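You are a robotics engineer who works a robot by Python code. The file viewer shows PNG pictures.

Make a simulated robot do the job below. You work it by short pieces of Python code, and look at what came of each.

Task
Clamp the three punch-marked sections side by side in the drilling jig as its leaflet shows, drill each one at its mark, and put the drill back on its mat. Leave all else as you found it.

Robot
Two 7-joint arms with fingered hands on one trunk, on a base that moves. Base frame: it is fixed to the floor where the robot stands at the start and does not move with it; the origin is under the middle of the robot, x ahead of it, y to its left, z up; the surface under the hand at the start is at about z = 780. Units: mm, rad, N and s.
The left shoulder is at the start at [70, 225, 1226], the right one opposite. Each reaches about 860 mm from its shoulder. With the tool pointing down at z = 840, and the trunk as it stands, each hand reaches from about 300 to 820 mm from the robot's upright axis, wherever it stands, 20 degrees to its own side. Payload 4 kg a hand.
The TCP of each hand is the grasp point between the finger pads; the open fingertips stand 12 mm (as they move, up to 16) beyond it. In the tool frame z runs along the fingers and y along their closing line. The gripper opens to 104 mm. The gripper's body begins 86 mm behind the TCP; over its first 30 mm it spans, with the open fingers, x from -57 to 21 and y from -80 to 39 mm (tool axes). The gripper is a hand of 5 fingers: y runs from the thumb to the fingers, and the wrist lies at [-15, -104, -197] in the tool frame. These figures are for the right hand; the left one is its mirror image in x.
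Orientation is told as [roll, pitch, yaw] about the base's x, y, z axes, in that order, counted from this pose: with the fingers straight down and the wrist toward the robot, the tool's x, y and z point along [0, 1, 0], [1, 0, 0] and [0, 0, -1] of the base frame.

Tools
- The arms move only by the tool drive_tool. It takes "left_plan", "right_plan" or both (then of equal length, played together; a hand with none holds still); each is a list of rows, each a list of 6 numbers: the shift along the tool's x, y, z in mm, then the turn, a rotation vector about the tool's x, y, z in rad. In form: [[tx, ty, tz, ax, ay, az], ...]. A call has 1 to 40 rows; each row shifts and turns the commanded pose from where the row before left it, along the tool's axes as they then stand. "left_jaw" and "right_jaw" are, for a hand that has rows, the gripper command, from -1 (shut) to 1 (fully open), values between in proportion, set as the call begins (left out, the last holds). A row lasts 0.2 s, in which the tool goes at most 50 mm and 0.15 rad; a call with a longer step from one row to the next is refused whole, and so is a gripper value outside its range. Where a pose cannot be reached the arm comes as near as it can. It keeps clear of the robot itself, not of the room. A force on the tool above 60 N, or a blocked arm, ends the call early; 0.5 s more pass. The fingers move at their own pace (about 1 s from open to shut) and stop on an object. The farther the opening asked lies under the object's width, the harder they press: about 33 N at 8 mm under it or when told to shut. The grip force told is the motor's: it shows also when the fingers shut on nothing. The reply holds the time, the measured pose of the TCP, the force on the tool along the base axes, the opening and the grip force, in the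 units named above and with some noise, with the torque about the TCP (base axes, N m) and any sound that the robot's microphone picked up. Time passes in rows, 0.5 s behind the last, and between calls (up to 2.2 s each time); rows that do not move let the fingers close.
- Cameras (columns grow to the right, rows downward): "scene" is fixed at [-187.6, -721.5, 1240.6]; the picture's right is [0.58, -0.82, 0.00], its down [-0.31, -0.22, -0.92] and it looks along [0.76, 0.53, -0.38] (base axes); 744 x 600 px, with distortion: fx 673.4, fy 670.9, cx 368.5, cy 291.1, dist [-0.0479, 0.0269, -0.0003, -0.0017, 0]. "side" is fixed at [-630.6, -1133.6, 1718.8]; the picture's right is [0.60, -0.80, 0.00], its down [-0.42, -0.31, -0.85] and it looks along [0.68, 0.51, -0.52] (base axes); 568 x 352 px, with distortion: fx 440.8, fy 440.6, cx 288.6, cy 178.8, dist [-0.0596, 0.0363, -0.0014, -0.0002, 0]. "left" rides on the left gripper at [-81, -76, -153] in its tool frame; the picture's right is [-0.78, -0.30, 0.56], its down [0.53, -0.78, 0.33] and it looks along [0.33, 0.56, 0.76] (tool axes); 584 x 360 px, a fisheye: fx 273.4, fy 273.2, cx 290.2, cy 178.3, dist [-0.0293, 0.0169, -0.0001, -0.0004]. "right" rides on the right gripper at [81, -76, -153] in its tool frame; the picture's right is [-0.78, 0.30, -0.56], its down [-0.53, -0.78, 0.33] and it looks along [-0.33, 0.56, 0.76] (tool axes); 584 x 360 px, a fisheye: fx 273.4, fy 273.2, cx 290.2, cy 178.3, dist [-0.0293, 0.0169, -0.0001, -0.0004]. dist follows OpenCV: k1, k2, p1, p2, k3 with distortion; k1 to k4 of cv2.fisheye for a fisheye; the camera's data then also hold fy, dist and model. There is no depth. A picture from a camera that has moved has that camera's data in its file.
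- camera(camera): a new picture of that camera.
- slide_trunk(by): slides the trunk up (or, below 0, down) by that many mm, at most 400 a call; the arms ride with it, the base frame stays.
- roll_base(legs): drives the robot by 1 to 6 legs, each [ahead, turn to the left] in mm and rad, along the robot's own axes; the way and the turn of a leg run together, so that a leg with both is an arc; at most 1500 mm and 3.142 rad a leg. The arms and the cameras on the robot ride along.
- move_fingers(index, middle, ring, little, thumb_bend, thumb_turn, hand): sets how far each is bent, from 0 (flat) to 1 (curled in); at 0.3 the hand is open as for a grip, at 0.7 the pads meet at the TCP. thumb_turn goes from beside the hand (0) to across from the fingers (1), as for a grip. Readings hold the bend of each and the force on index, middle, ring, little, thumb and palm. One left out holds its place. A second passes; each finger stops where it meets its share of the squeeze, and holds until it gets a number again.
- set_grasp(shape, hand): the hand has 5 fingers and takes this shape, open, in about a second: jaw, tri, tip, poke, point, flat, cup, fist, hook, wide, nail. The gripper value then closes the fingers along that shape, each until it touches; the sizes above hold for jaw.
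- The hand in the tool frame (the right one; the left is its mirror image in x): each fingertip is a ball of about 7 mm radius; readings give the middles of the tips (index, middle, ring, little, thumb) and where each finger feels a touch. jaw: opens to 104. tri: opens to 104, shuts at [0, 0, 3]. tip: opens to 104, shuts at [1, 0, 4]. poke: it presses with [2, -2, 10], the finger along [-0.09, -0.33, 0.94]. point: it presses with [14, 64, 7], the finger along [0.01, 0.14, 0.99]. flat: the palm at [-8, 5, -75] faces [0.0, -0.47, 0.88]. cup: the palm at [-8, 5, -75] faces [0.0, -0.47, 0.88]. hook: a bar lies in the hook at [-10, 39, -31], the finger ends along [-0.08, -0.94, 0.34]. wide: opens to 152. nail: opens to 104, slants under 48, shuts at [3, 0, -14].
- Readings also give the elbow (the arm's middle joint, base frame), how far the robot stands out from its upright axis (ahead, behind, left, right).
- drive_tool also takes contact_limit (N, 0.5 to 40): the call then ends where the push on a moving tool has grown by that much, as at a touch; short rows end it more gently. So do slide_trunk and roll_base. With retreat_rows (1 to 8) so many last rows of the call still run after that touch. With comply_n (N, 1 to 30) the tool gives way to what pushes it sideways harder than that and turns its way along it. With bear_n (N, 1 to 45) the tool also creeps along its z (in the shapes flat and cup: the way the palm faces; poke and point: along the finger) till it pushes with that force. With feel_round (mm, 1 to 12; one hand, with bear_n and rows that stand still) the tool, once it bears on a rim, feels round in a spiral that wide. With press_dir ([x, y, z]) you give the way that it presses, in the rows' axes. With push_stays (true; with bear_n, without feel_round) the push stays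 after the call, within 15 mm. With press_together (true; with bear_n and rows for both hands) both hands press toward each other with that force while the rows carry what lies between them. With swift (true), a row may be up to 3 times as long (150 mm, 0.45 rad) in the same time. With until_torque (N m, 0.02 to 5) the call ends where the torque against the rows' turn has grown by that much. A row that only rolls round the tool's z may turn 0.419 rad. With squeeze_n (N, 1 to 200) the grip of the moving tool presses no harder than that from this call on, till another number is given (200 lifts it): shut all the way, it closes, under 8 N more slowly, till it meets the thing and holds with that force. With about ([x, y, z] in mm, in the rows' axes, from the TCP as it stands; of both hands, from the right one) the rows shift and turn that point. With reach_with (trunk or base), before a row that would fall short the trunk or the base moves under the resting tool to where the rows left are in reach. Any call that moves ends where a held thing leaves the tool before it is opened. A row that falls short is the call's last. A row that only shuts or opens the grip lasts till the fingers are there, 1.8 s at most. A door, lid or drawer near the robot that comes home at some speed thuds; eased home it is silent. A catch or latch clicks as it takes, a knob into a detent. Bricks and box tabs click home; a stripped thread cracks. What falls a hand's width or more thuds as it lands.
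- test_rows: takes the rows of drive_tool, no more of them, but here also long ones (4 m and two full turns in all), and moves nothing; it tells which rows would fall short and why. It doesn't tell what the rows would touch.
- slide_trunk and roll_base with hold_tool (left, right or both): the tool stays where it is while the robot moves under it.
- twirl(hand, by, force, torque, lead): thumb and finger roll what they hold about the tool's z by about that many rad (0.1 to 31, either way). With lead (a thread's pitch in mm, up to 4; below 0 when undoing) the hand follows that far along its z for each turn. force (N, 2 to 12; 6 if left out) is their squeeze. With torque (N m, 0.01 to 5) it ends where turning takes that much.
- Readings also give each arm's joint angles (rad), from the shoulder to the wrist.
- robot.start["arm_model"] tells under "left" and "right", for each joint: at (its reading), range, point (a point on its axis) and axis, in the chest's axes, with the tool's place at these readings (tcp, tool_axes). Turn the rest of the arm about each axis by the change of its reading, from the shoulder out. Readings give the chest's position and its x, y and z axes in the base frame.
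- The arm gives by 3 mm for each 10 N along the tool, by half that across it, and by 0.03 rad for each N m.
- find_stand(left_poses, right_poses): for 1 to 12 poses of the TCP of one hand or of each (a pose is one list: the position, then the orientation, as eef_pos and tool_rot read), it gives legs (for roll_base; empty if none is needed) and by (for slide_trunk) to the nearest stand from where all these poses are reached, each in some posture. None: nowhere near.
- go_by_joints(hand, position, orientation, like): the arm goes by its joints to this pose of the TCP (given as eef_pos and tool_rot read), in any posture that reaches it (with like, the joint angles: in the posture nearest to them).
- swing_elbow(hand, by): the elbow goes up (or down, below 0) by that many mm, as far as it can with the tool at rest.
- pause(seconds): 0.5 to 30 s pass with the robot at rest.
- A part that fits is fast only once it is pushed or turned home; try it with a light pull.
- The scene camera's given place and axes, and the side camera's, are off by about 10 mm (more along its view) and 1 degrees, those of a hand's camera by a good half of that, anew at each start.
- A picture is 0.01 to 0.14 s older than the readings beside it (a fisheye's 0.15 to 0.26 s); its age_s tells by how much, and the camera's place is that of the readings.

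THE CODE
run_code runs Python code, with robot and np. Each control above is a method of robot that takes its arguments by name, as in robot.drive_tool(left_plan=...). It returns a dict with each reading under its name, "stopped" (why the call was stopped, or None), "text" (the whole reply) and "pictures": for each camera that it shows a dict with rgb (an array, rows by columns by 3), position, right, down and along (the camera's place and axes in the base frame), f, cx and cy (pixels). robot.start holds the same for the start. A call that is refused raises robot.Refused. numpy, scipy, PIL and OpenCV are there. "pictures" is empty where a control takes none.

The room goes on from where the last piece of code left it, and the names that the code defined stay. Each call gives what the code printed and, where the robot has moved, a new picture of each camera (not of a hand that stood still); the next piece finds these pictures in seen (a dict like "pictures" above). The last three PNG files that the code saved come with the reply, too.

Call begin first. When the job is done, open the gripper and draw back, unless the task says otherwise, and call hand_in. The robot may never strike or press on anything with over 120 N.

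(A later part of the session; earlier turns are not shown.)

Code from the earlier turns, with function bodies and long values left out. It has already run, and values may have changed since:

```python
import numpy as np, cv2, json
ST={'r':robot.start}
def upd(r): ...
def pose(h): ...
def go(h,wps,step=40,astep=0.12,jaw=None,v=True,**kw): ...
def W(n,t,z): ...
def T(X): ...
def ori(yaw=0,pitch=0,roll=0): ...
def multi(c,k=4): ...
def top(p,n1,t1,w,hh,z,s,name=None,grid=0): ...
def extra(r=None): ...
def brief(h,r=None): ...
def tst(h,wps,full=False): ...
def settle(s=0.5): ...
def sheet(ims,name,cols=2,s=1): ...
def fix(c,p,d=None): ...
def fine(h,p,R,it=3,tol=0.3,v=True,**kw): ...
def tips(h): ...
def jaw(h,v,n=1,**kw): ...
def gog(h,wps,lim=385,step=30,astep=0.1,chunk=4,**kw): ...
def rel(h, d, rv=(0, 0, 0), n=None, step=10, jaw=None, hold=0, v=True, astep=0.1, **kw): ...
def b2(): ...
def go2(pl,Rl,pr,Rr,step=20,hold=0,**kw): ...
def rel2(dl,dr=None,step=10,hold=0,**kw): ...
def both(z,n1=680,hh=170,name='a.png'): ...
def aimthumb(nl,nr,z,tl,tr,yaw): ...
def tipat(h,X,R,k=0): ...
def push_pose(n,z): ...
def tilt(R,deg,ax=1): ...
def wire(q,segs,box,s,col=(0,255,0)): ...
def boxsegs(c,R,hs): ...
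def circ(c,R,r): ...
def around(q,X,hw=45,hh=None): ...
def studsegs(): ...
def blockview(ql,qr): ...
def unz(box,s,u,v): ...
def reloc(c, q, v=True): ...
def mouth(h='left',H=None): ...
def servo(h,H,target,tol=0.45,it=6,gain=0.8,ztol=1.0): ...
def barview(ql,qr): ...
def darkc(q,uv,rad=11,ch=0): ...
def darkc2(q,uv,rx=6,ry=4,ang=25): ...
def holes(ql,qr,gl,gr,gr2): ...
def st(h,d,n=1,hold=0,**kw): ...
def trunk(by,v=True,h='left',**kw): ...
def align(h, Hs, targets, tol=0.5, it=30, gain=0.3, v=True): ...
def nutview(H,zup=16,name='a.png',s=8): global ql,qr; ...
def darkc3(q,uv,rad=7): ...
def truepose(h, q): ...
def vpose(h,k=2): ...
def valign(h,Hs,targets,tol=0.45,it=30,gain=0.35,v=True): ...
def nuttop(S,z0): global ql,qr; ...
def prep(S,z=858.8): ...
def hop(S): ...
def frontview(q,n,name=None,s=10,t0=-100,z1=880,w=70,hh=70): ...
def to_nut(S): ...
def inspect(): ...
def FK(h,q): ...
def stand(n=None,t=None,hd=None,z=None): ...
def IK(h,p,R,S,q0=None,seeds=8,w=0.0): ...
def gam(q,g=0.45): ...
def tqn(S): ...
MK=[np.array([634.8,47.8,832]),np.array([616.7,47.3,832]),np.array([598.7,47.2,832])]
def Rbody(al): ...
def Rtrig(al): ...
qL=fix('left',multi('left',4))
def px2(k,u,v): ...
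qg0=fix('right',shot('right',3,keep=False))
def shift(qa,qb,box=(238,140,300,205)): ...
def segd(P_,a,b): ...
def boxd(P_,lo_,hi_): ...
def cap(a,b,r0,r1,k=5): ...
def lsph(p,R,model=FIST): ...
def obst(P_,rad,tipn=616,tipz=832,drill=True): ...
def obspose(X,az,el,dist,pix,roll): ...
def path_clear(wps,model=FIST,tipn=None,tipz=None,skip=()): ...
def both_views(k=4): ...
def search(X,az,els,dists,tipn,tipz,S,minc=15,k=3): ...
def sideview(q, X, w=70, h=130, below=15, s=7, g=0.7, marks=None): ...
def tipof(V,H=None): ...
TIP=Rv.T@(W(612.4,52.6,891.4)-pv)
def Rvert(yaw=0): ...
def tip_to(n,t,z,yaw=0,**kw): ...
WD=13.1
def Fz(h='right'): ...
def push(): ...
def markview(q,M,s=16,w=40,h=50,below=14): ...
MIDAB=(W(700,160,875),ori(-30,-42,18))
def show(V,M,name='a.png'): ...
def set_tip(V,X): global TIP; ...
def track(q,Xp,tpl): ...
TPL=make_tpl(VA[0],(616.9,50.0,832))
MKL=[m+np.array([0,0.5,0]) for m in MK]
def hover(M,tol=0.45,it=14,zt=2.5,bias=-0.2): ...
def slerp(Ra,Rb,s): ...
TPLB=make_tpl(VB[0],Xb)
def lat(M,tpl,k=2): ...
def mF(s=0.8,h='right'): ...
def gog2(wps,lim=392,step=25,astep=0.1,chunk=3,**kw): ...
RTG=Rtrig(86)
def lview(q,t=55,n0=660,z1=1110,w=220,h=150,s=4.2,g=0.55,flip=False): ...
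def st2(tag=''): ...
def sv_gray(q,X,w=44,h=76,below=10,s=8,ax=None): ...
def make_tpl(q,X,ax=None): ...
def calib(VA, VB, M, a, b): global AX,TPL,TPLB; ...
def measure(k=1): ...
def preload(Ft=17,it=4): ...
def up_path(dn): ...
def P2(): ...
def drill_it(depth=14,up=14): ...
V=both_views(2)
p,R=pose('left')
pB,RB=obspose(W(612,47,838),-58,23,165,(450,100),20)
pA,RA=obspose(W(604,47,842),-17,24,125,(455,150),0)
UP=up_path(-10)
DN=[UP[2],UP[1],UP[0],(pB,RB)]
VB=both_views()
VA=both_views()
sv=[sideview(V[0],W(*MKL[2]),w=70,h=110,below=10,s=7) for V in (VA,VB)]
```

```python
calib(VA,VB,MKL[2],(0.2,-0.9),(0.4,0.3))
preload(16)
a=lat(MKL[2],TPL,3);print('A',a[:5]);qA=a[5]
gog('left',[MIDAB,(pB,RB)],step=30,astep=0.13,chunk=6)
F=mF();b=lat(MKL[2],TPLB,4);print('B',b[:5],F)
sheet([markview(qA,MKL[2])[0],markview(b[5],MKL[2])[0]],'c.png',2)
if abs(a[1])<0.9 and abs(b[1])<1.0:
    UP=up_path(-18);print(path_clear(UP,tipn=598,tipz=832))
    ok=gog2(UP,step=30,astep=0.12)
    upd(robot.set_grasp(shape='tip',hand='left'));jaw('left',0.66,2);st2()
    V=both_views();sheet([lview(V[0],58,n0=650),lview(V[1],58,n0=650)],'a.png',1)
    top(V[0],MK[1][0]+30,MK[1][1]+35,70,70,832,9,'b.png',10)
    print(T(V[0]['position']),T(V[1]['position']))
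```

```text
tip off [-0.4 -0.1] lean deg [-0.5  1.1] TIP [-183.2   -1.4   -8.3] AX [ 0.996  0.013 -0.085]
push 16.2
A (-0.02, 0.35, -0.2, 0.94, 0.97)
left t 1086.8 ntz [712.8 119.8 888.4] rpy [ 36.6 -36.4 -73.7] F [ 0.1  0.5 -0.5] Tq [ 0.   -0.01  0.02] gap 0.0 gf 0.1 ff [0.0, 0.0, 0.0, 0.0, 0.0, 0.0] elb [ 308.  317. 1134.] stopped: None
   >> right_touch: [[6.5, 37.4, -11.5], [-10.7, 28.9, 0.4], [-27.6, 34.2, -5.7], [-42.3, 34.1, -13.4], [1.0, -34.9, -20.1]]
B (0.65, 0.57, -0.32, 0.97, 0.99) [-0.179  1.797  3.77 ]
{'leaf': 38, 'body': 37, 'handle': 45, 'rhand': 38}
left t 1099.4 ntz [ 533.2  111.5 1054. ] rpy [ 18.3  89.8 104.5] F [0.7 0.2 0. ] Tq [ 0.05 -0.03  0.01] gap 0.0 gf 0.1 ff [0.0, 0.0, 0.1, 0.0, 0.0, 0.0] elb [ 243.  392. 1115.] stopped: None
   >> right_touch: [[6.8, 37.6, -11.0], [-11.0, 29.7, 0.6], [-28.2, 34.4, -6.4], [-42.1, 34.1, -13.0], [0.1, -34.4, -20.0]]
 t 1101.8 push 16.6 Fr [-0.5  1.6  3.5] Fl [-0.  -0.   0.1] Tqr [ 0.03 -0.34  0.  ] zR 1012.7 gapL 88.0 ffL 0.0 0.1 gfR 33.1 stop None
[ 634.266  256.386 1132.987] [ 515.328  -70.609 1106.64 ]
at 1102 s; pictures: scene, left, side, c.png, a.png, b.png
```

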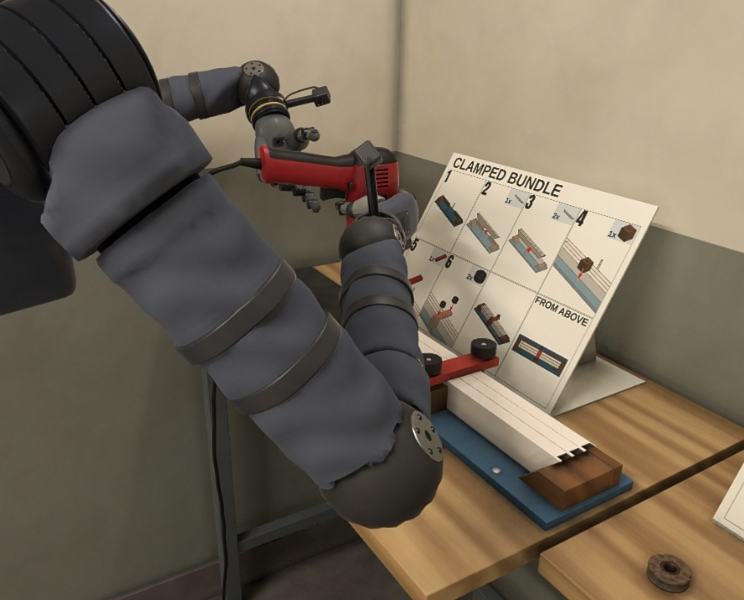

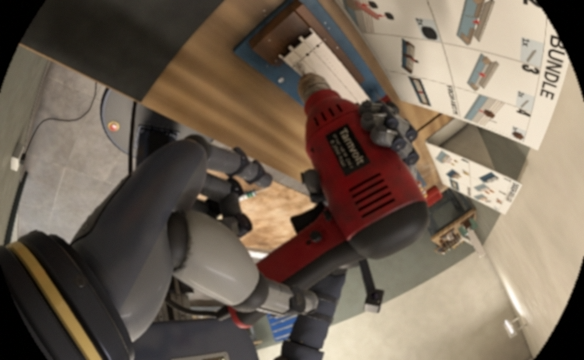

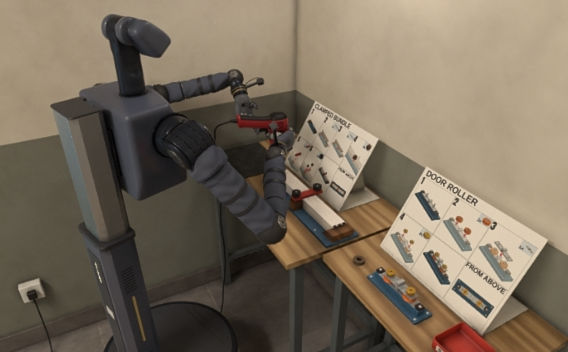

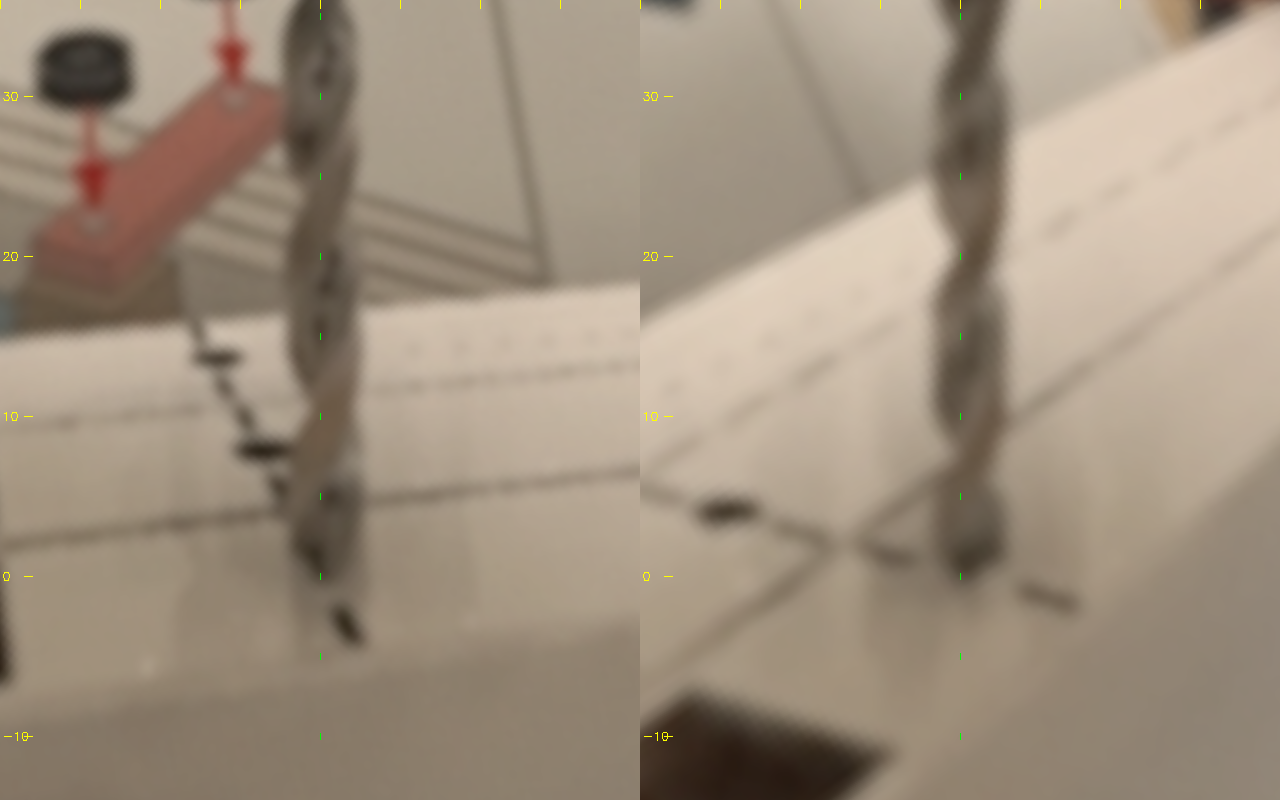

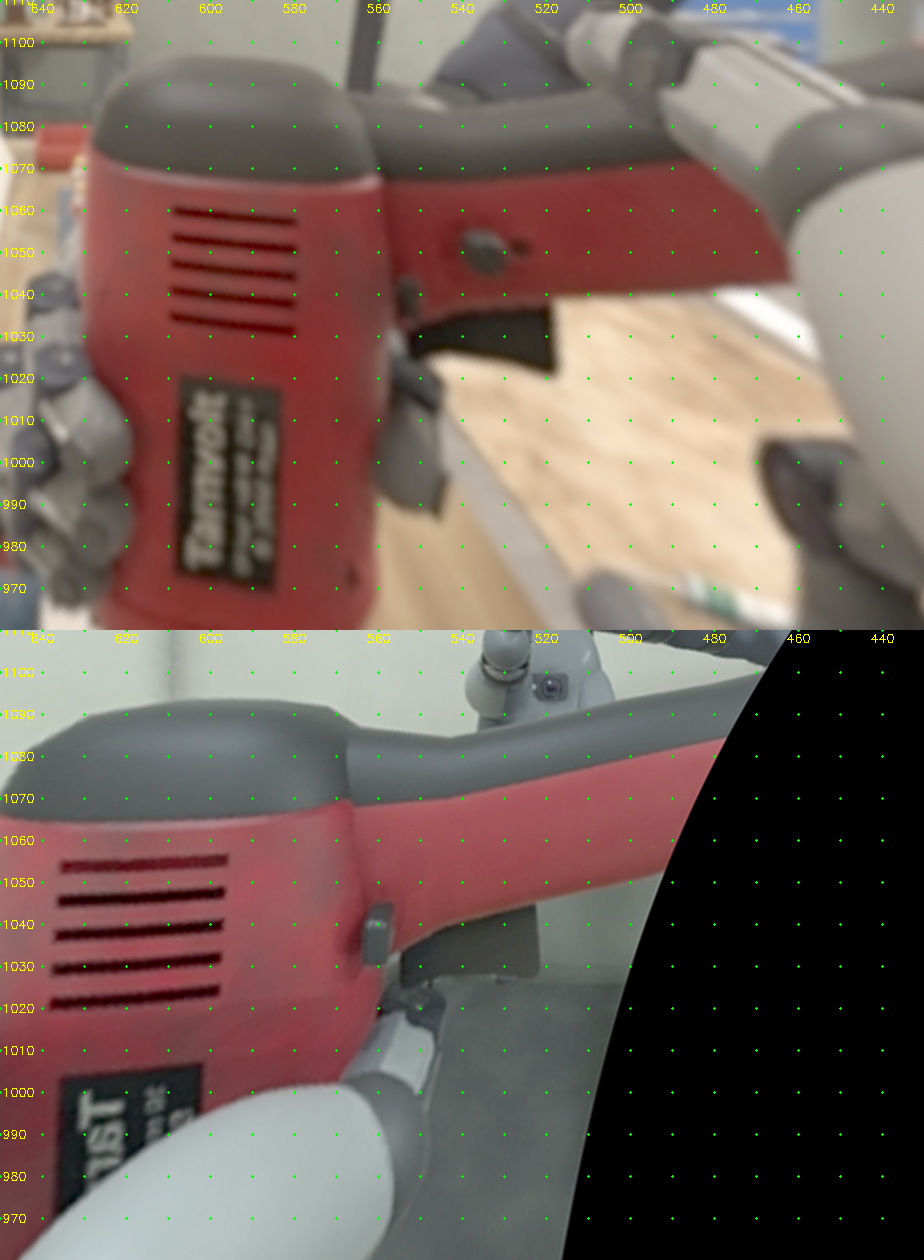

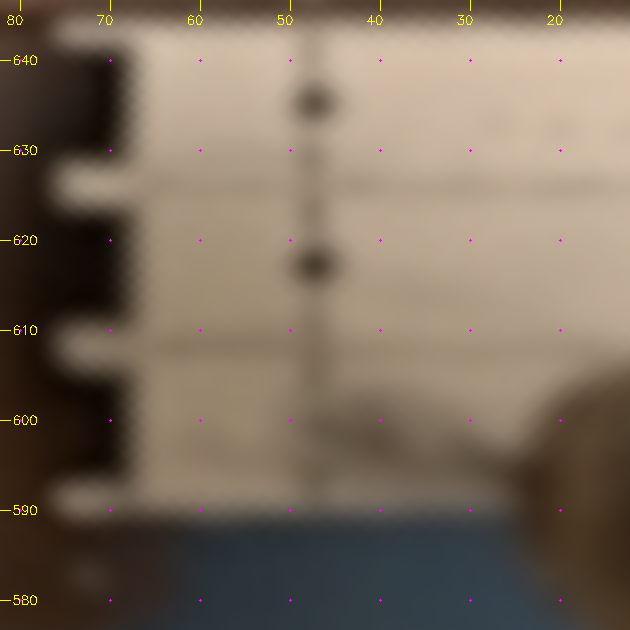

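```python
go('left',[(W(530.5,92,1059),RTG)],step=10,v=False)
go('left',[(W(530.5,65.5,1059),RTG)],step=6,contact_limit=3);print(tips('left')[[0,4]])
jaw('left',0.33,3);st2()
V=both_views();sheet([lview(V[0],62,n0=650),lview(V[1],62,n0=650)],'a.png',1)
top(V[0],MK[1][0]+30,MK[1][1]+35,70,70,832,9,'b.png',10)
print(T(truepose('left',V[0])[0]),tips('left')[[0,4]],T(V[0]['position']))
```

```text
left t 1104.9 ntz [ 532.8   65.6 1059.2] rpy [-26.9  89.8  59.1] F [ 0.2 -1.2 -0.3] Tq [-0.03 -0.    0.01] gap 86.4 gf 0.0 ff [0.0, 0.0, 0.0, 0.1, 0.1, 0.0] elb [ 251.  380. 1107.] stopped: None
   >> right_touch: [[6.8, 37.1, -10.8], [-10.6, 29.1, 0.3], [-27.9, 35.2, -6.3], [-42.8, 33.8, -14.3], [0.1, -35.4, -20.2]]
[[ 532.417   61.737 1009.386]
 [ 532.976   62.159 1109.69 ]]
 t 1106.1 push 16.6 Fr [-0.3  1.6  3.7] Fl [-0.   0.  -0.2] Tqr [ 0.04 -0.28  0.03] zR 1012.6 gapL 70.0 ffL 0.0 0.1 gfR 32.6 stop None
[ 532.062   66.509 1059.883] [[ 532.076   61.13  1017.68 ]
 [ 532.449   62.262 1101.487]] [ 632.77   212.498 1136.778]
at 1107 s; pictures: scene, left, side, a.png, b.png
```

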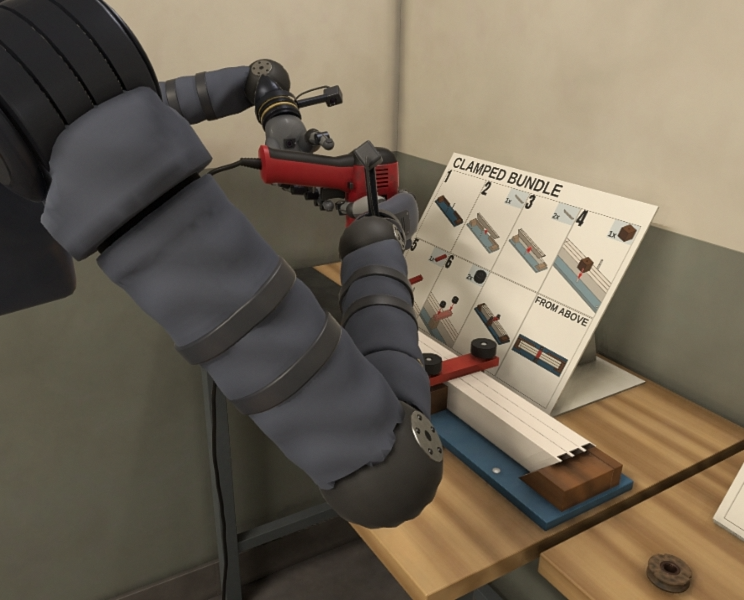

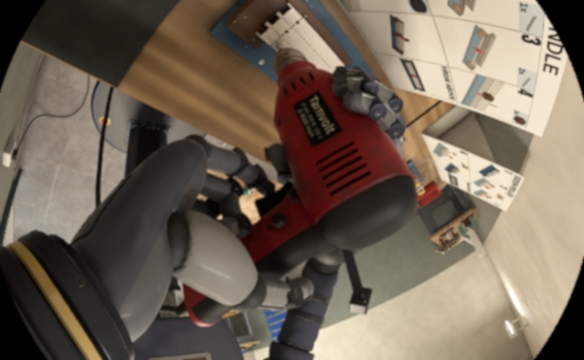

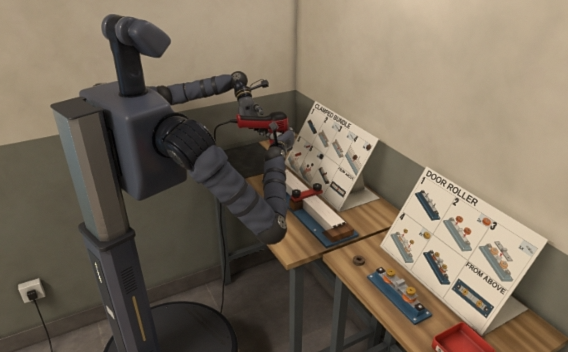

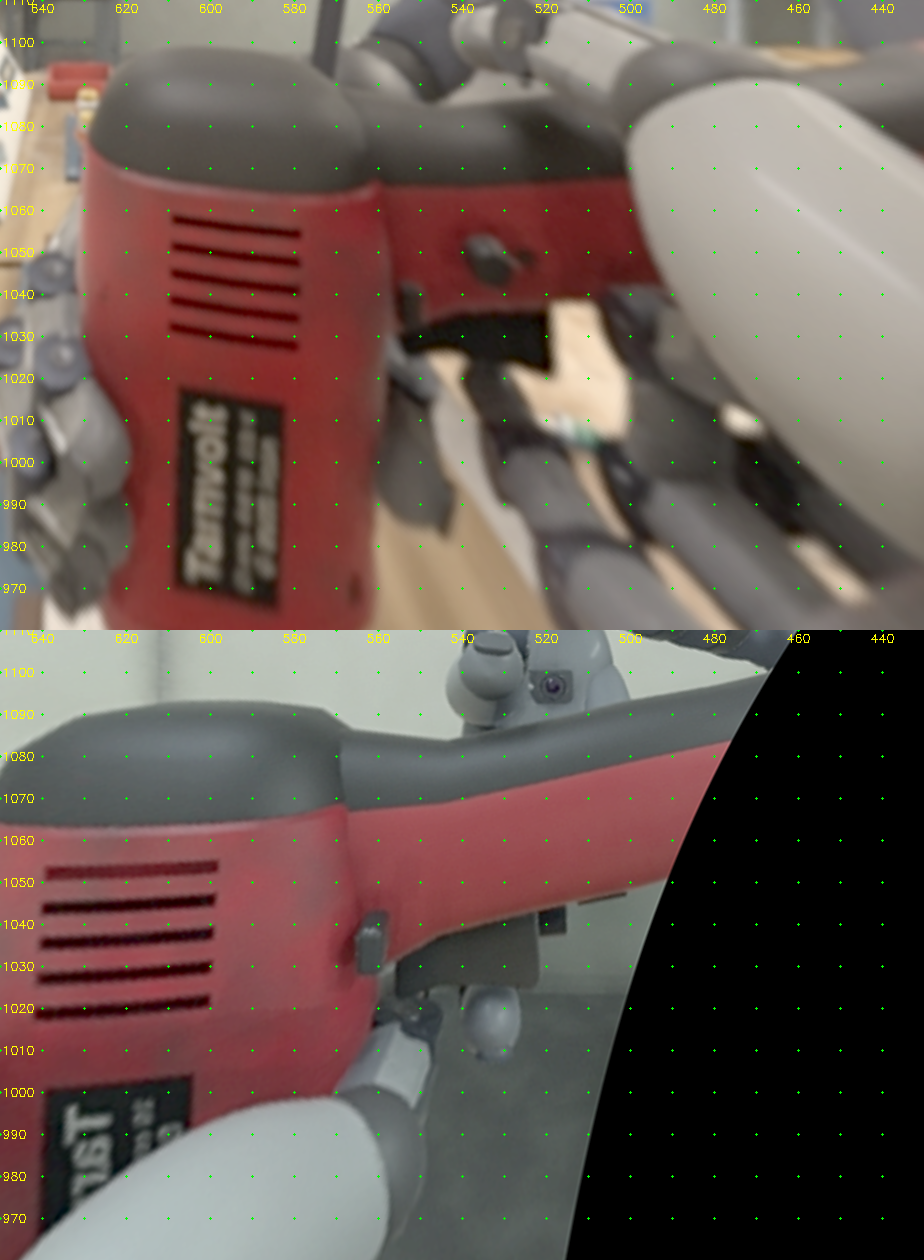

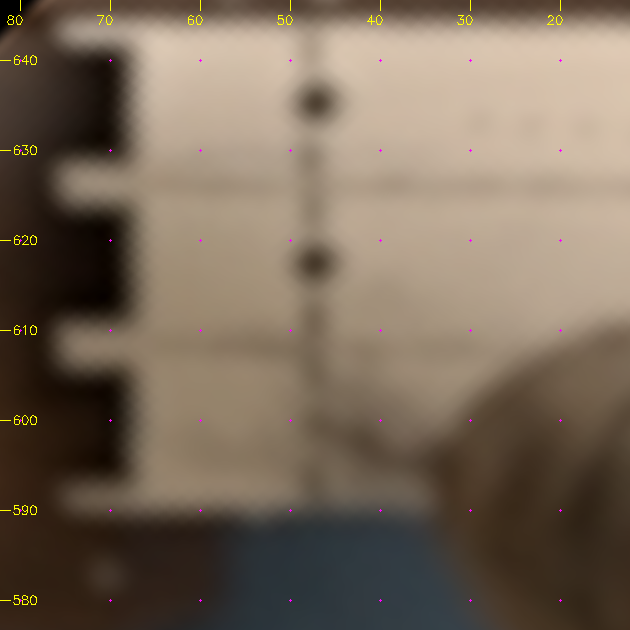

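```python
thru=drill_it(depth=15,up=22)
V=both_views(2);sheet([lview(V[0],62,n0=650,z1=1135),lview(V[1],62,n0=650,z1=1135)],'a.png',1)
top(V[0],MK[1][0]+30,MK[1][1]+35,70,70,832,9,'b.png',10);brief('right')
```

```text
touch t 1108.1 push 15.3 Fr [-0.5  1.7  3.3] Fl [-0.1 -0.3 -1. ] Tqr [-0.01 -0.36 -0.01] zR 1012.5 gapL 61.2 ffL 1.8 0.0 gfR 33.2 stop None
   >> left_touch: [[0.0, 32.4, 3.3], -, -, -, -]
on t 1109.8 push 16.7 Fr [-0.   2.2  3.2] Fl [-0.4 -0.1  0.5] Tqr [ 0.03 -0.35  0.04] zR 1011.8 gapL 50.3 ffL 6.2 7.0 gfR 32.6 stop None
   >> left_touch: [[-1.4, 30.2, 4.8], -, -, -, [0.1, -25.9, 2.4]]
   >> heard: click
cut t 1110.7 push 18.4 Fr [-0.2  2.4  3. ] Fl [-0.5 -0.8  2.2] Tqr [ 0.03 -0.39  0.05] zR 1011.8 gapL 49.3 ffL 6.7 7.8 gfR 33.2 stop None
   >> left_touch: [[-0.4, 29.0, 3.7], -, -, -, [1.1, -25.7, 1.0]]
cut t 1111.5 push 17.8 Fr [-0.2  2.6  2.6] Fl [-0.6 -0.4  2.1] Tqr [ 0.02 -0.39  0.05] zR 1011.8 gapL 47.8 ffL 7.6 8.9 gfR 33.2 stop None
   >> left_touch: [[0.0, 28.3, 4.1], -, -, -, [0.7, -25.9, 2.7]]
cut t 1112.1 push 17.7 Fr [-0.3  2.3  2.6] Fl [-0.1 -0.7  2. ] Tqr [ 0.07 -0.41  0.  ] zR 1011.8 gapL 46.5 ffL 8.8 10.8 gfR 32.6 stop None
   >> left_touch: [[0.4, 26.4, 4.2], -, -, -, [1.2, -24.5, 1.8]]
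cut t 1112.8 push 8.2 Fr [-0.8  2.8 -5.4] Fl [ 0.6 -1.7  0.5] Tqr [ 0.19 -0.24 -0.14] zR 1003.8 gapL 48.4 ffL 12.1 7.5 gfR 32.8 stop None
   >> left_touch: [[-0.9, 30.7, 3.8], -, -, -, [-0.4, -20.7, 1.2]]
cut t 1113.5 push 4.3 Fr [-0.3  2.5 -8.8] Fl [ 1.1 -1.1 -0. ] Tqr [ 0.13 -0.22 -0.12] zR 1005.9 gapL 47.7 ffL 10.2 6.3 gfR 32.7 stop None
   >> left_touch: [[-1.1, 30.3, 4.5], -, -, -, [1.4, -20.7, 1.0]]
fed t 1115.3 push 3.8 Fr [-1.1  2.3 -9.7] Fl [ 1.2 -1.3  0.4] Tqr [ 0.19 -0.33 -0.09] zR 1001.7 gapL 47.8 ffL 8.8 6.0 gfR 32.7 stop None
   >> left_touch: [[0.1, 29.8, 4.2], -, -, -, [1.0, -22.2, 2.4]]
deep t 1116.4 push 4.1 Fr [ -0.9   2.3 -10.1] Fl [ 0.5 -2.4  1.1] Tqr [ 0.23 -0.33 -0.12] zR 999.6 gapL 47.8 ffL 8.8 6.4 gfR 32.7 stop None
   >> left_touch: [[0.2, 29.9, 4.5], -, -, -, [1.4, -22.3, 1.6]]
through True sunk 12.899999999999977
out t 1117.7 push -0.2 Fr [ -1.4   1.  -11. ] Fl [ 1.9 -0.8 -2.3] Tqr [ 0.13 -0.35 -0.03] zR 1034.0 gapL 47.7 ffL 8.7 6.6 gfR 33.3 stop None
   >> left_touch: [[-0.3, 30.1, 3.6], -, -, -, [0.8, -21.5, 1.1]]
released t 1120.2 push 0.1 Fr [ -0.5   0.3 -12.2] Fl [ 0.5 -0.4 -0.8] Tqr [ 0.24 -0.33 -0.01] zR 1033.0 gapL 88.6 ffL 0.0 0.1 gfR 32.8 stop None
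right t 1120.7 ntz [ 594.7   75.1 1033. ] rpy [84.  -1.3  0.1] F [ -0.    0.1 -14.1] Tq [ 0.2  -0.33  0.02] gap 50.2 gf 32.9 ff [20.3, 5.4, 7.0, 4.7, 35.9, 0.0] elb [ 336. -385.  972.] stopped: None
   >> left_mean force: [-0.01, -0.08, 0.03]
   >> right_mean force: [-0.2, 0.05, -13.47]
   >> right_touch: [[5.5, 37.5, -11.4], [-10.9, 29.0, 1.2], [-29.3, 33.8, -6.0], [-43.0, 34.6, -15.4], [-1.2, -34.7, -20.4]]
at 1121 s; pictures: scene, right, left, side, a.png, b.png
```

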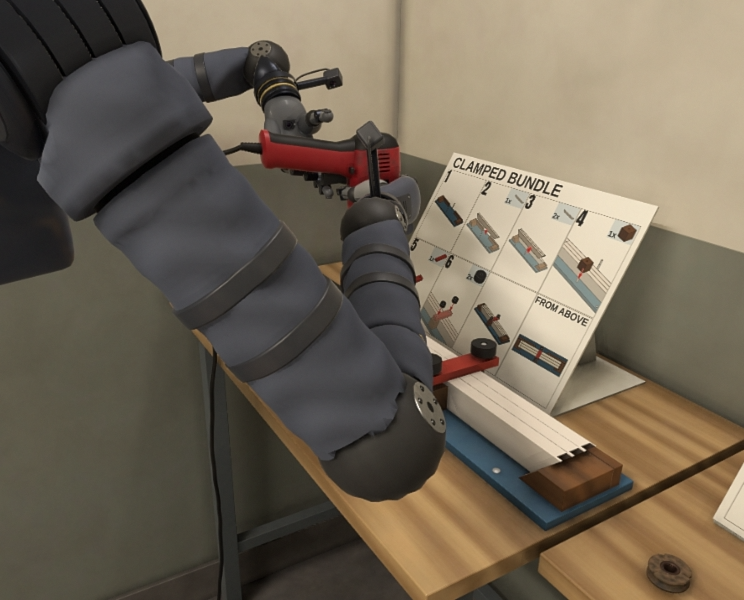

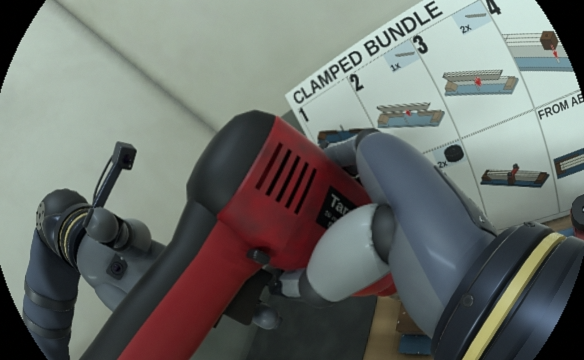

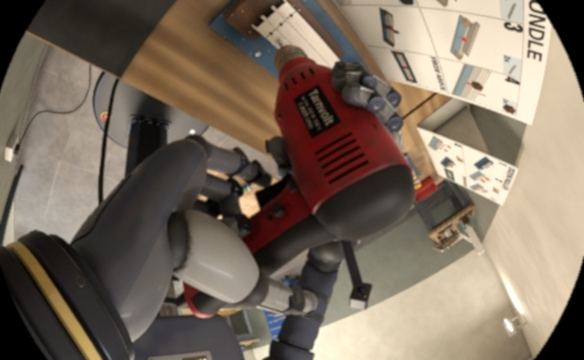

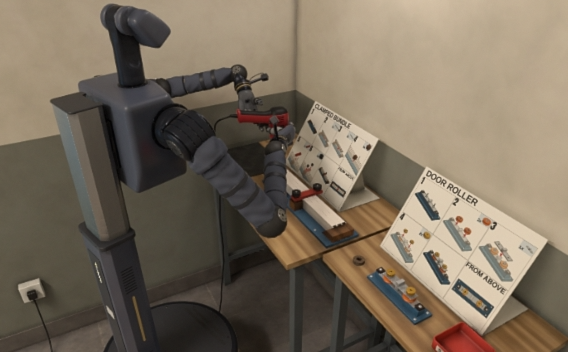

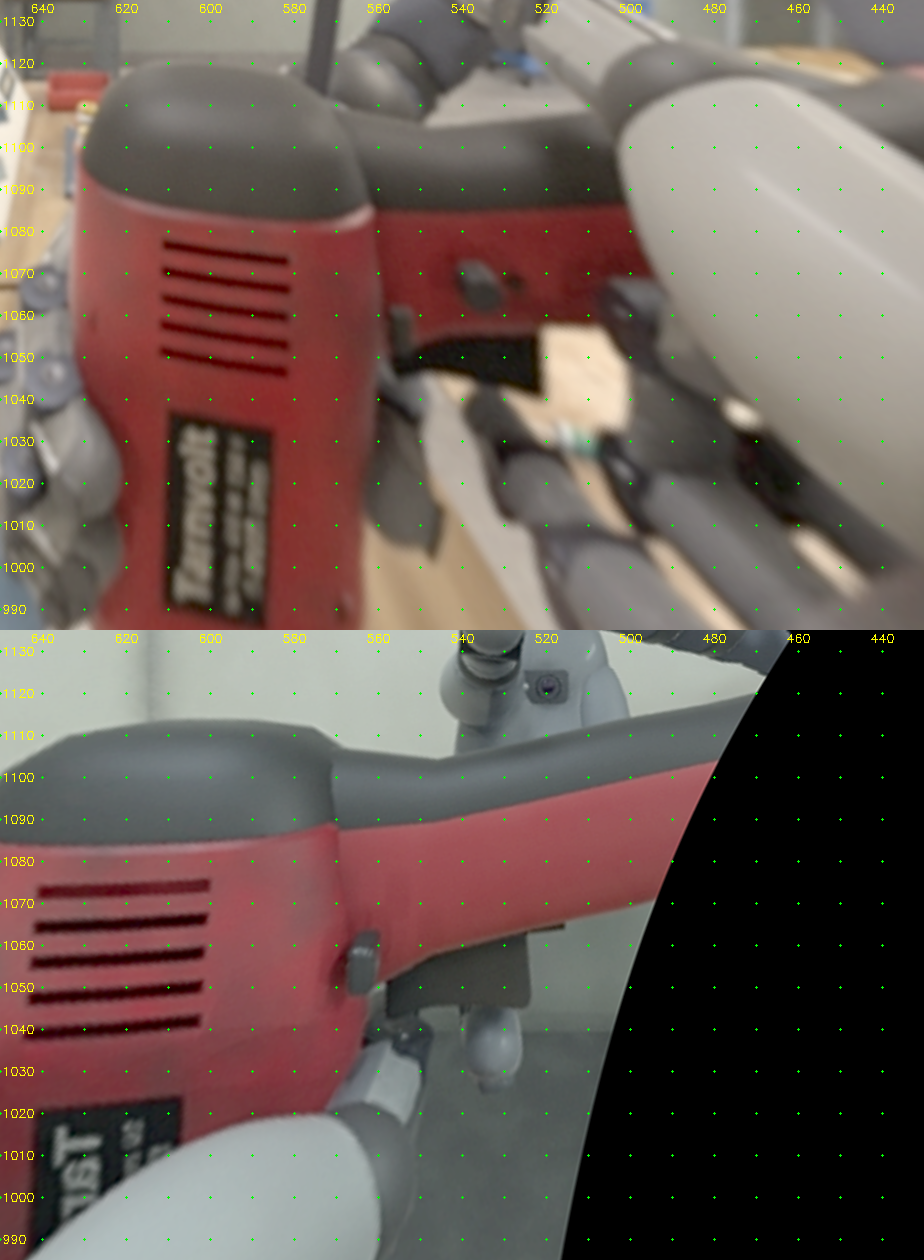

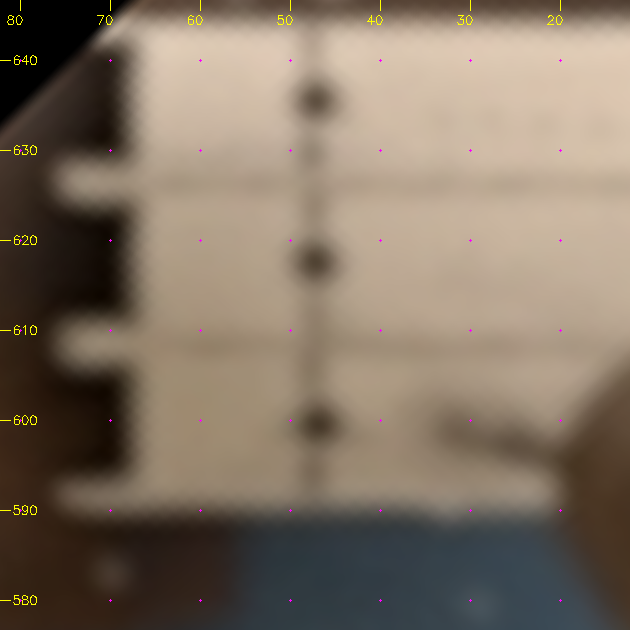

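```python
p,R=pose('left');go('left',[(p+W(0,52,-3),R)],step=20,v=False)
upd(robot.set_grasp(shape='fist',hand='left'))
wps=[(W(580,135,1050),slerp(ori(-10,0,-55),RTG,0.45)),(W(600,185,1010),ori(-10,-10,-22)),(W(500,240,1010),ori(0,-25,-8)),(W(420,215,1000),ori(8,-21,-11))]
print(path_clear(wps));tst('left',wps)
ok=gog2(wps,step=35,astep=0.13,lim=395)
if ok:
    trunk(42,h='right');print(mouth('right',TIP))
print(ST['r']['stands out']);b2()
```

```text
{'body': 46, 'handle': 54, 'rhand': 58}
   test: every row is in reach
elbow [ 219.  398. 1128.] -> [ 232.  341. 1050.]
left t 1134.7 ntz [422.6 217.2 999.8] rpy [-10.6 -20.9   7.9] F [ 0.4 -0.1  0.4] Tq [-0.02  0.01  0.01] gap 0.2 gf 0.0 ff [0.1, 0.0, 0.0, 0.0, 0.1, 0.0] elb [   5.  383. 1002.] stopped: None
   >> right_touch: [[5.3, 37.3, -11.2], [-11.9, 28.3, 0.1], [-28.8, 34.0, -5.6], [-42.1, 33.6, -15.0], [0.2, -34.7, -19.9]]
trunk 42 chest z 1275.6 F [ -0.1   0.5 -13.1] stopped None
[599.566  47.76  894.044]
[641.0, 270.0, 533.0, 454.0]
left ntz [ 422.2  218.3 1040.6] rpy [-10.7 -20.8   7.8] F [ 0.2 -0.  -0.4] gap 0.2 ff [0.0, 0.0, 0.0, 0.0, 0.0, 0.0] elb [   7.  384. 1044.]
right ntz [ 596.8   75.2 1075.4] rpy [84.  -1.3  0.1] F [ -0.1   0.5 -13.1] gap 49.2 ff [20.4, 5.1, 5.4, 4.3, 35.1, 0.0] elb [ 341. -386. 1012.]
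at 1136 s; pictures: scene, right, left, side
```

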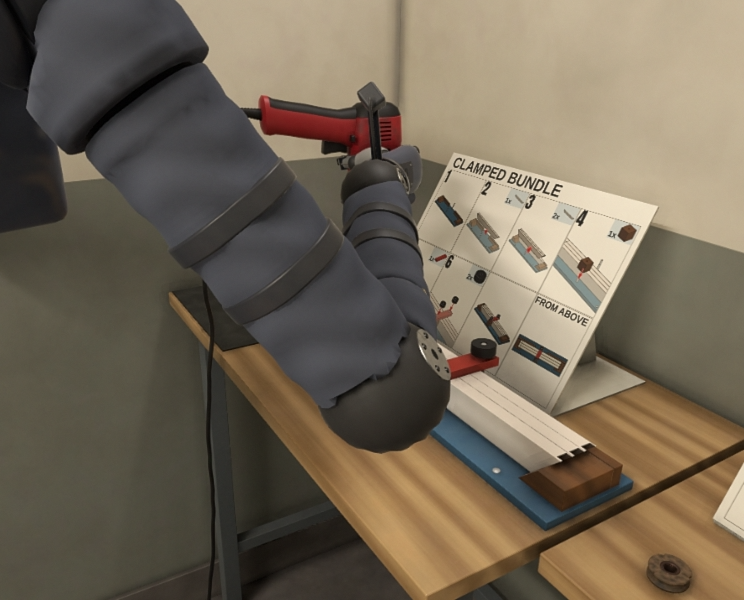

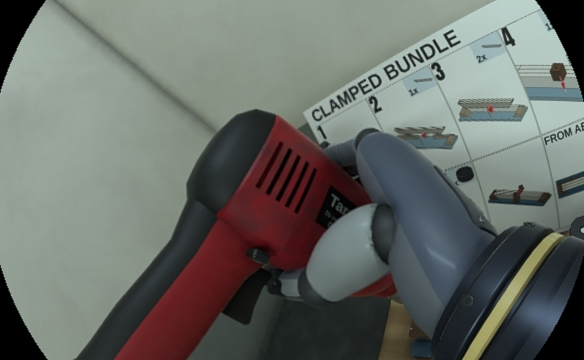

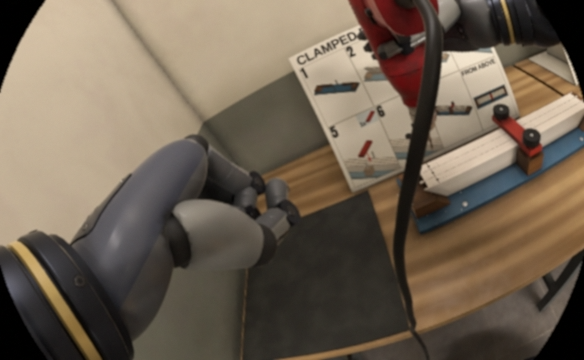

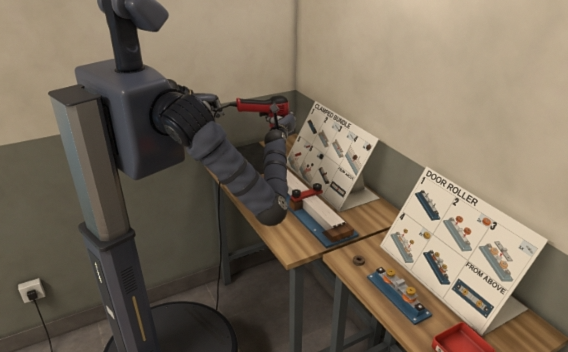

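```python
r=upd(robot.roll_base(legs=[[0,np.radians(10)]],hold_tool='right'));b2();print(r['stopped'])
if not r['stopped']:
    r=upd(robot.roll_base(legs=[[0,np.radians(20)]],contact_limit=10));b2();print(r['stopped'],r['robot x, y, heading']);extra()
if not r['stopped']:
    wps=[(W(555,265,1030),ori(0,0,82)),(W(560,268,995),ori(0,0,65)),(W(565,280,965),ori(0,-1,40))]
    tst('right',wps)
    for w in wps:
        r=go('right',[w],step=14,astep=0.06);print('tip',mouth('right',TIP))
        if r['stopped']:break
```

```text
left ntz [ 362.1  280.5 1041.4] rpy [-10.8 -20.8  18. ] F [ 0.5 -0.6 -0.1] gap 0.2 ff [0.0, 0.0, 0.1, 0.0, 0.0, 0.0] elb [ -74.  368. 1046.]
right ntz [ 594.8   73.7 1075.9] rpy [83.9 -1.2  0.3] F [ -0.2   0.7 -13.2] gap 49.2 ff [20.6, 5.1, 5.8, 4.2, 35.0, 0.0] elb [ 347. -389. 1014.]
None
left ntz [ 215.8  372.2 1041.5] rpy [-10.8 -20.8  38.2] F [ 0.5 -0.6 -1.3] gap 0.2 ff [0.1, 0.0, 0.0, 0.0, 0.0, 0.1] elb [-226.  306. 1044.]
right ntz [ 504.1  260.8 1077.1] rpy [83.9 -1.1 20.8] F [ -0.    0.3 -13.5] gap 49.9 ff [19.8, 6.4, 5.6, 4.3, 36.0, 0.1] elb [ 432. -262. 1014.]
None [-5.2, -91.1, 0.404]
   >> right_touch: [[5.5, 37.1, -10.6], [-11.6, 27.8, 0.6], [-29.0, 34.3, -5.6], [-43.1, 33.6, -15.4], [-0.1, -35.1, -20.3]]
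   test: every row is in reach
right t 1147.1 ntz [ 554.5  264.6 1029.1] rpy [81.8 -0.2  0. ] F [ -0.4   0.6 -13.2] Tq [ 0.27 -0.4   0.  ] gap 49.9 gf 33.4 ff [19.7, 6.4, 5.3, 4.3, 35.4, 0.1] elb [ 328. -209.  961.] stopped: None
   >> right_touch: [[6.1, 37.0, -12.6], [-10.6, 27.6, 0.9], [-29.6, 33.8, -5.9], [-42.2, 34.5, -14.4], [0.1, -34.9, -20.9]]
tip [553.87  230.283 848.896]
right t 1148.7 ntz [559.6 266.4 993.6] rpy [65.2  0.3 -0.1] F [  0.6  -0.1 -13. ] Tq [ 0.2  -0.36  0.01] gap 49.9 gf 33.2 ff [20.0, 6.2, 5.4, 4.5, 36.0, 0.1] elb [ 367. -203.  970.] stopped: None
   >> right_touch: [[6.2, 36.2, -13.2], [-12.1, 28.1, 1.7], [-29.1, 33.9, -6.2], [-41.2, 33.8, -13.4], [0.4, -35.2, -20.5]]
tip [557.023 182.062 830.738]
right t 1150.7 ntz [566.2 281.4 965.2] rpy [40.  -1.3 -0.3] F [ -0.2  -0.4 -12.7] Tq [ 0.17 -0.33  0.01] gap 49.9 gf 33.7 ff [20.3, 6.4, 5.8, 4.4, 36.5, 0.0] elb [ 411. -145.  993.] stopped: None
   >> right_touch: [[6.3, 37.1, -12.3], [-12.6, 28.5, 1.4], [-28.0, 34.0, -6.4], [-42.6, 33.6, -15.3], [1.9, -35.2, -19.9]]
tip [566.713 135.684 853.776]
at 1151 s; pictures: scene, right, left, side
```

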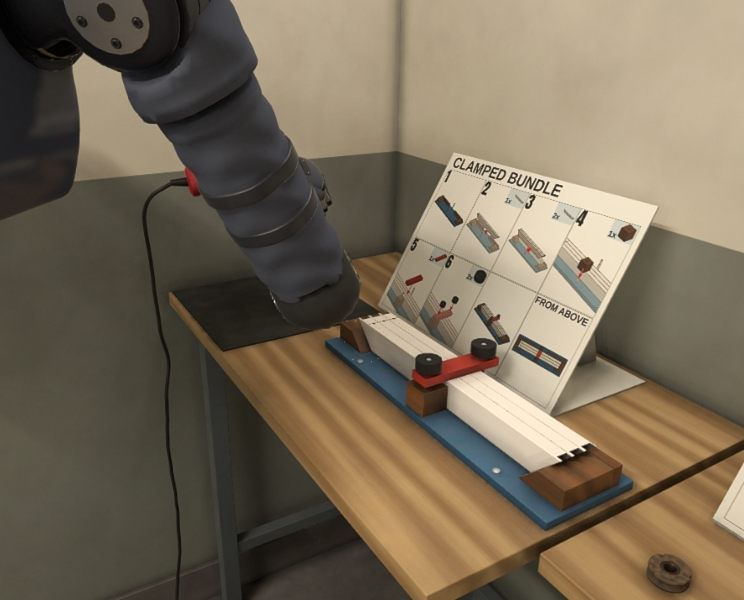

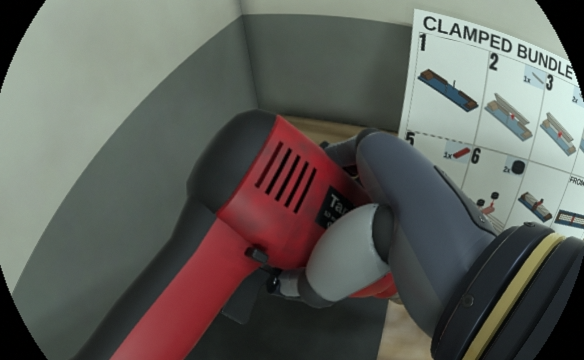

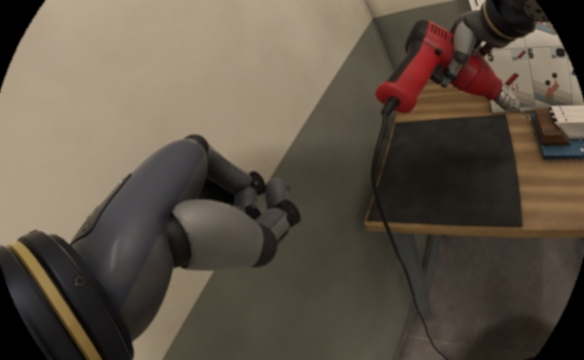

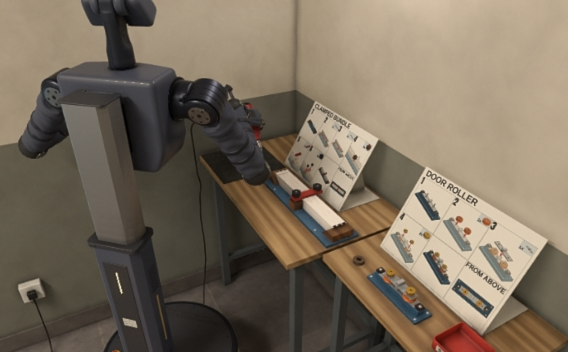

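```python
wps=[(W(585,300,935),ori(0,0,15)),(W(611,330,900),ori(0,3,-3.5))]
tst('right',wps)
for w in wps:
    r=go('right',[w],step=12,astep=0.06);print('tip',mouth('right',TIP))
    if r['stopped']:break
trunk(-45,h='right',contact_limit=4)
settle();ql=fix('left',multi('left',4));qr=fix('right',multi('right',3));brief('right')
# original drill outline, lifted by the hand's height over its grasp height
dz=pose('right')[0][2]-798.4
def dmodel(dz): return [[W(611.8,153.8,816.5+dz),W(611.8,418,816.5+dz)],[W(611.8,385,816.5+dz),W(459,396,801+dz)],[W(618,354.2,848+dz),W(618,310.9,848+dz),W(596.7,310.9,846.3+dz),W(596.7,354.2,846.3+dz),W(618,354.2,848+dz)]]
sheet([wire(gam(ql,.7),dmodel(dz),(330,20,560,200),4),wire(gam(qL,.7),dmodel(0),(330,40,560,220),4)],'a.png',2)
sheet([wire(gam(qr,.6),dmodel(dz),(60,90,420,360),2.5),wire(gam(qg0,.6),dmodel(0),(60,90,420,360),2.5)],'b.png',2)
```

```text
test: every row is in reach
right t 1153.0 ntz [585.1 299.8 935.1] rpy [14.7  0.3 -0. ] F [  0.3   0.1 -13.1] Tq [ 0.05 -0.33 -0.04] gap 49.9 gf 33.4 ff [21.1, 6.3, 5.4, 4.7, 36.9, 0.1] elb [ 429.  -61. 1036.] stopped: None
   >> right_touch: [[6.9, 37.4, -11.0], [-11.7, 28.0, 1.8], [-27.9, 33.2, -6.0], [-42.1, 34.6, -13.7], [0.4, -35.2, -20.0]]
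tip [583.42  120.392 896.722]
right t 1155.2 ntz [611.1 331.8 900.7] rpy [-3.   3.1  0. ] F [  0.4  -0.5 -12.7] Tq [-0.   -0.31 -0.02] gap 49.9 gf 32.9 ff [21.5, 6.4, 5.7, 4.5, 37.2, 0.0] elb [ 424.   27. 1101.] stopped: None
   >> right_touch: [[6.8, 37.1, -11.2], [-12.5, 28.1, 0.9], [-27.5, 32.5, -6.2], [-41.5, 34.4, -12.4], [0.7, -34.0, -19.8]]
tip [610.75  149.228 918.729]
trunk -45 chest z 1231.7 F [  0.1  -1.4 -12.8] stopped None
right t 1159.2 ntz [610.6 331.4 855.4] rpy [-2.9  3.1  0.1] F [  0.1   0.5 -12.9] Tq [ 0.01 -0.31  0.02] gap 50.1 gf 33.0 ff [21.7, 6.1, 6.1, 5.0, 38.5, 0.1] elb [ 424.   28. 1058.] stopped: None
   >> left_mean force: [-0.32, -0.23, -0.19]
   >> right_mean force: [0.01, 0.13, -13.03]
   >> right_touch: [[7.4, 37.0, -11.0], [-10.9, 28.9, 0.2], [-27.4, 33.7, -5.8], [-41.8, 34.4, -12.8], [0.2, -35.2, -20.5]]
at 1159 s; pictures: scene, right, left, side, a.png, b.png
```

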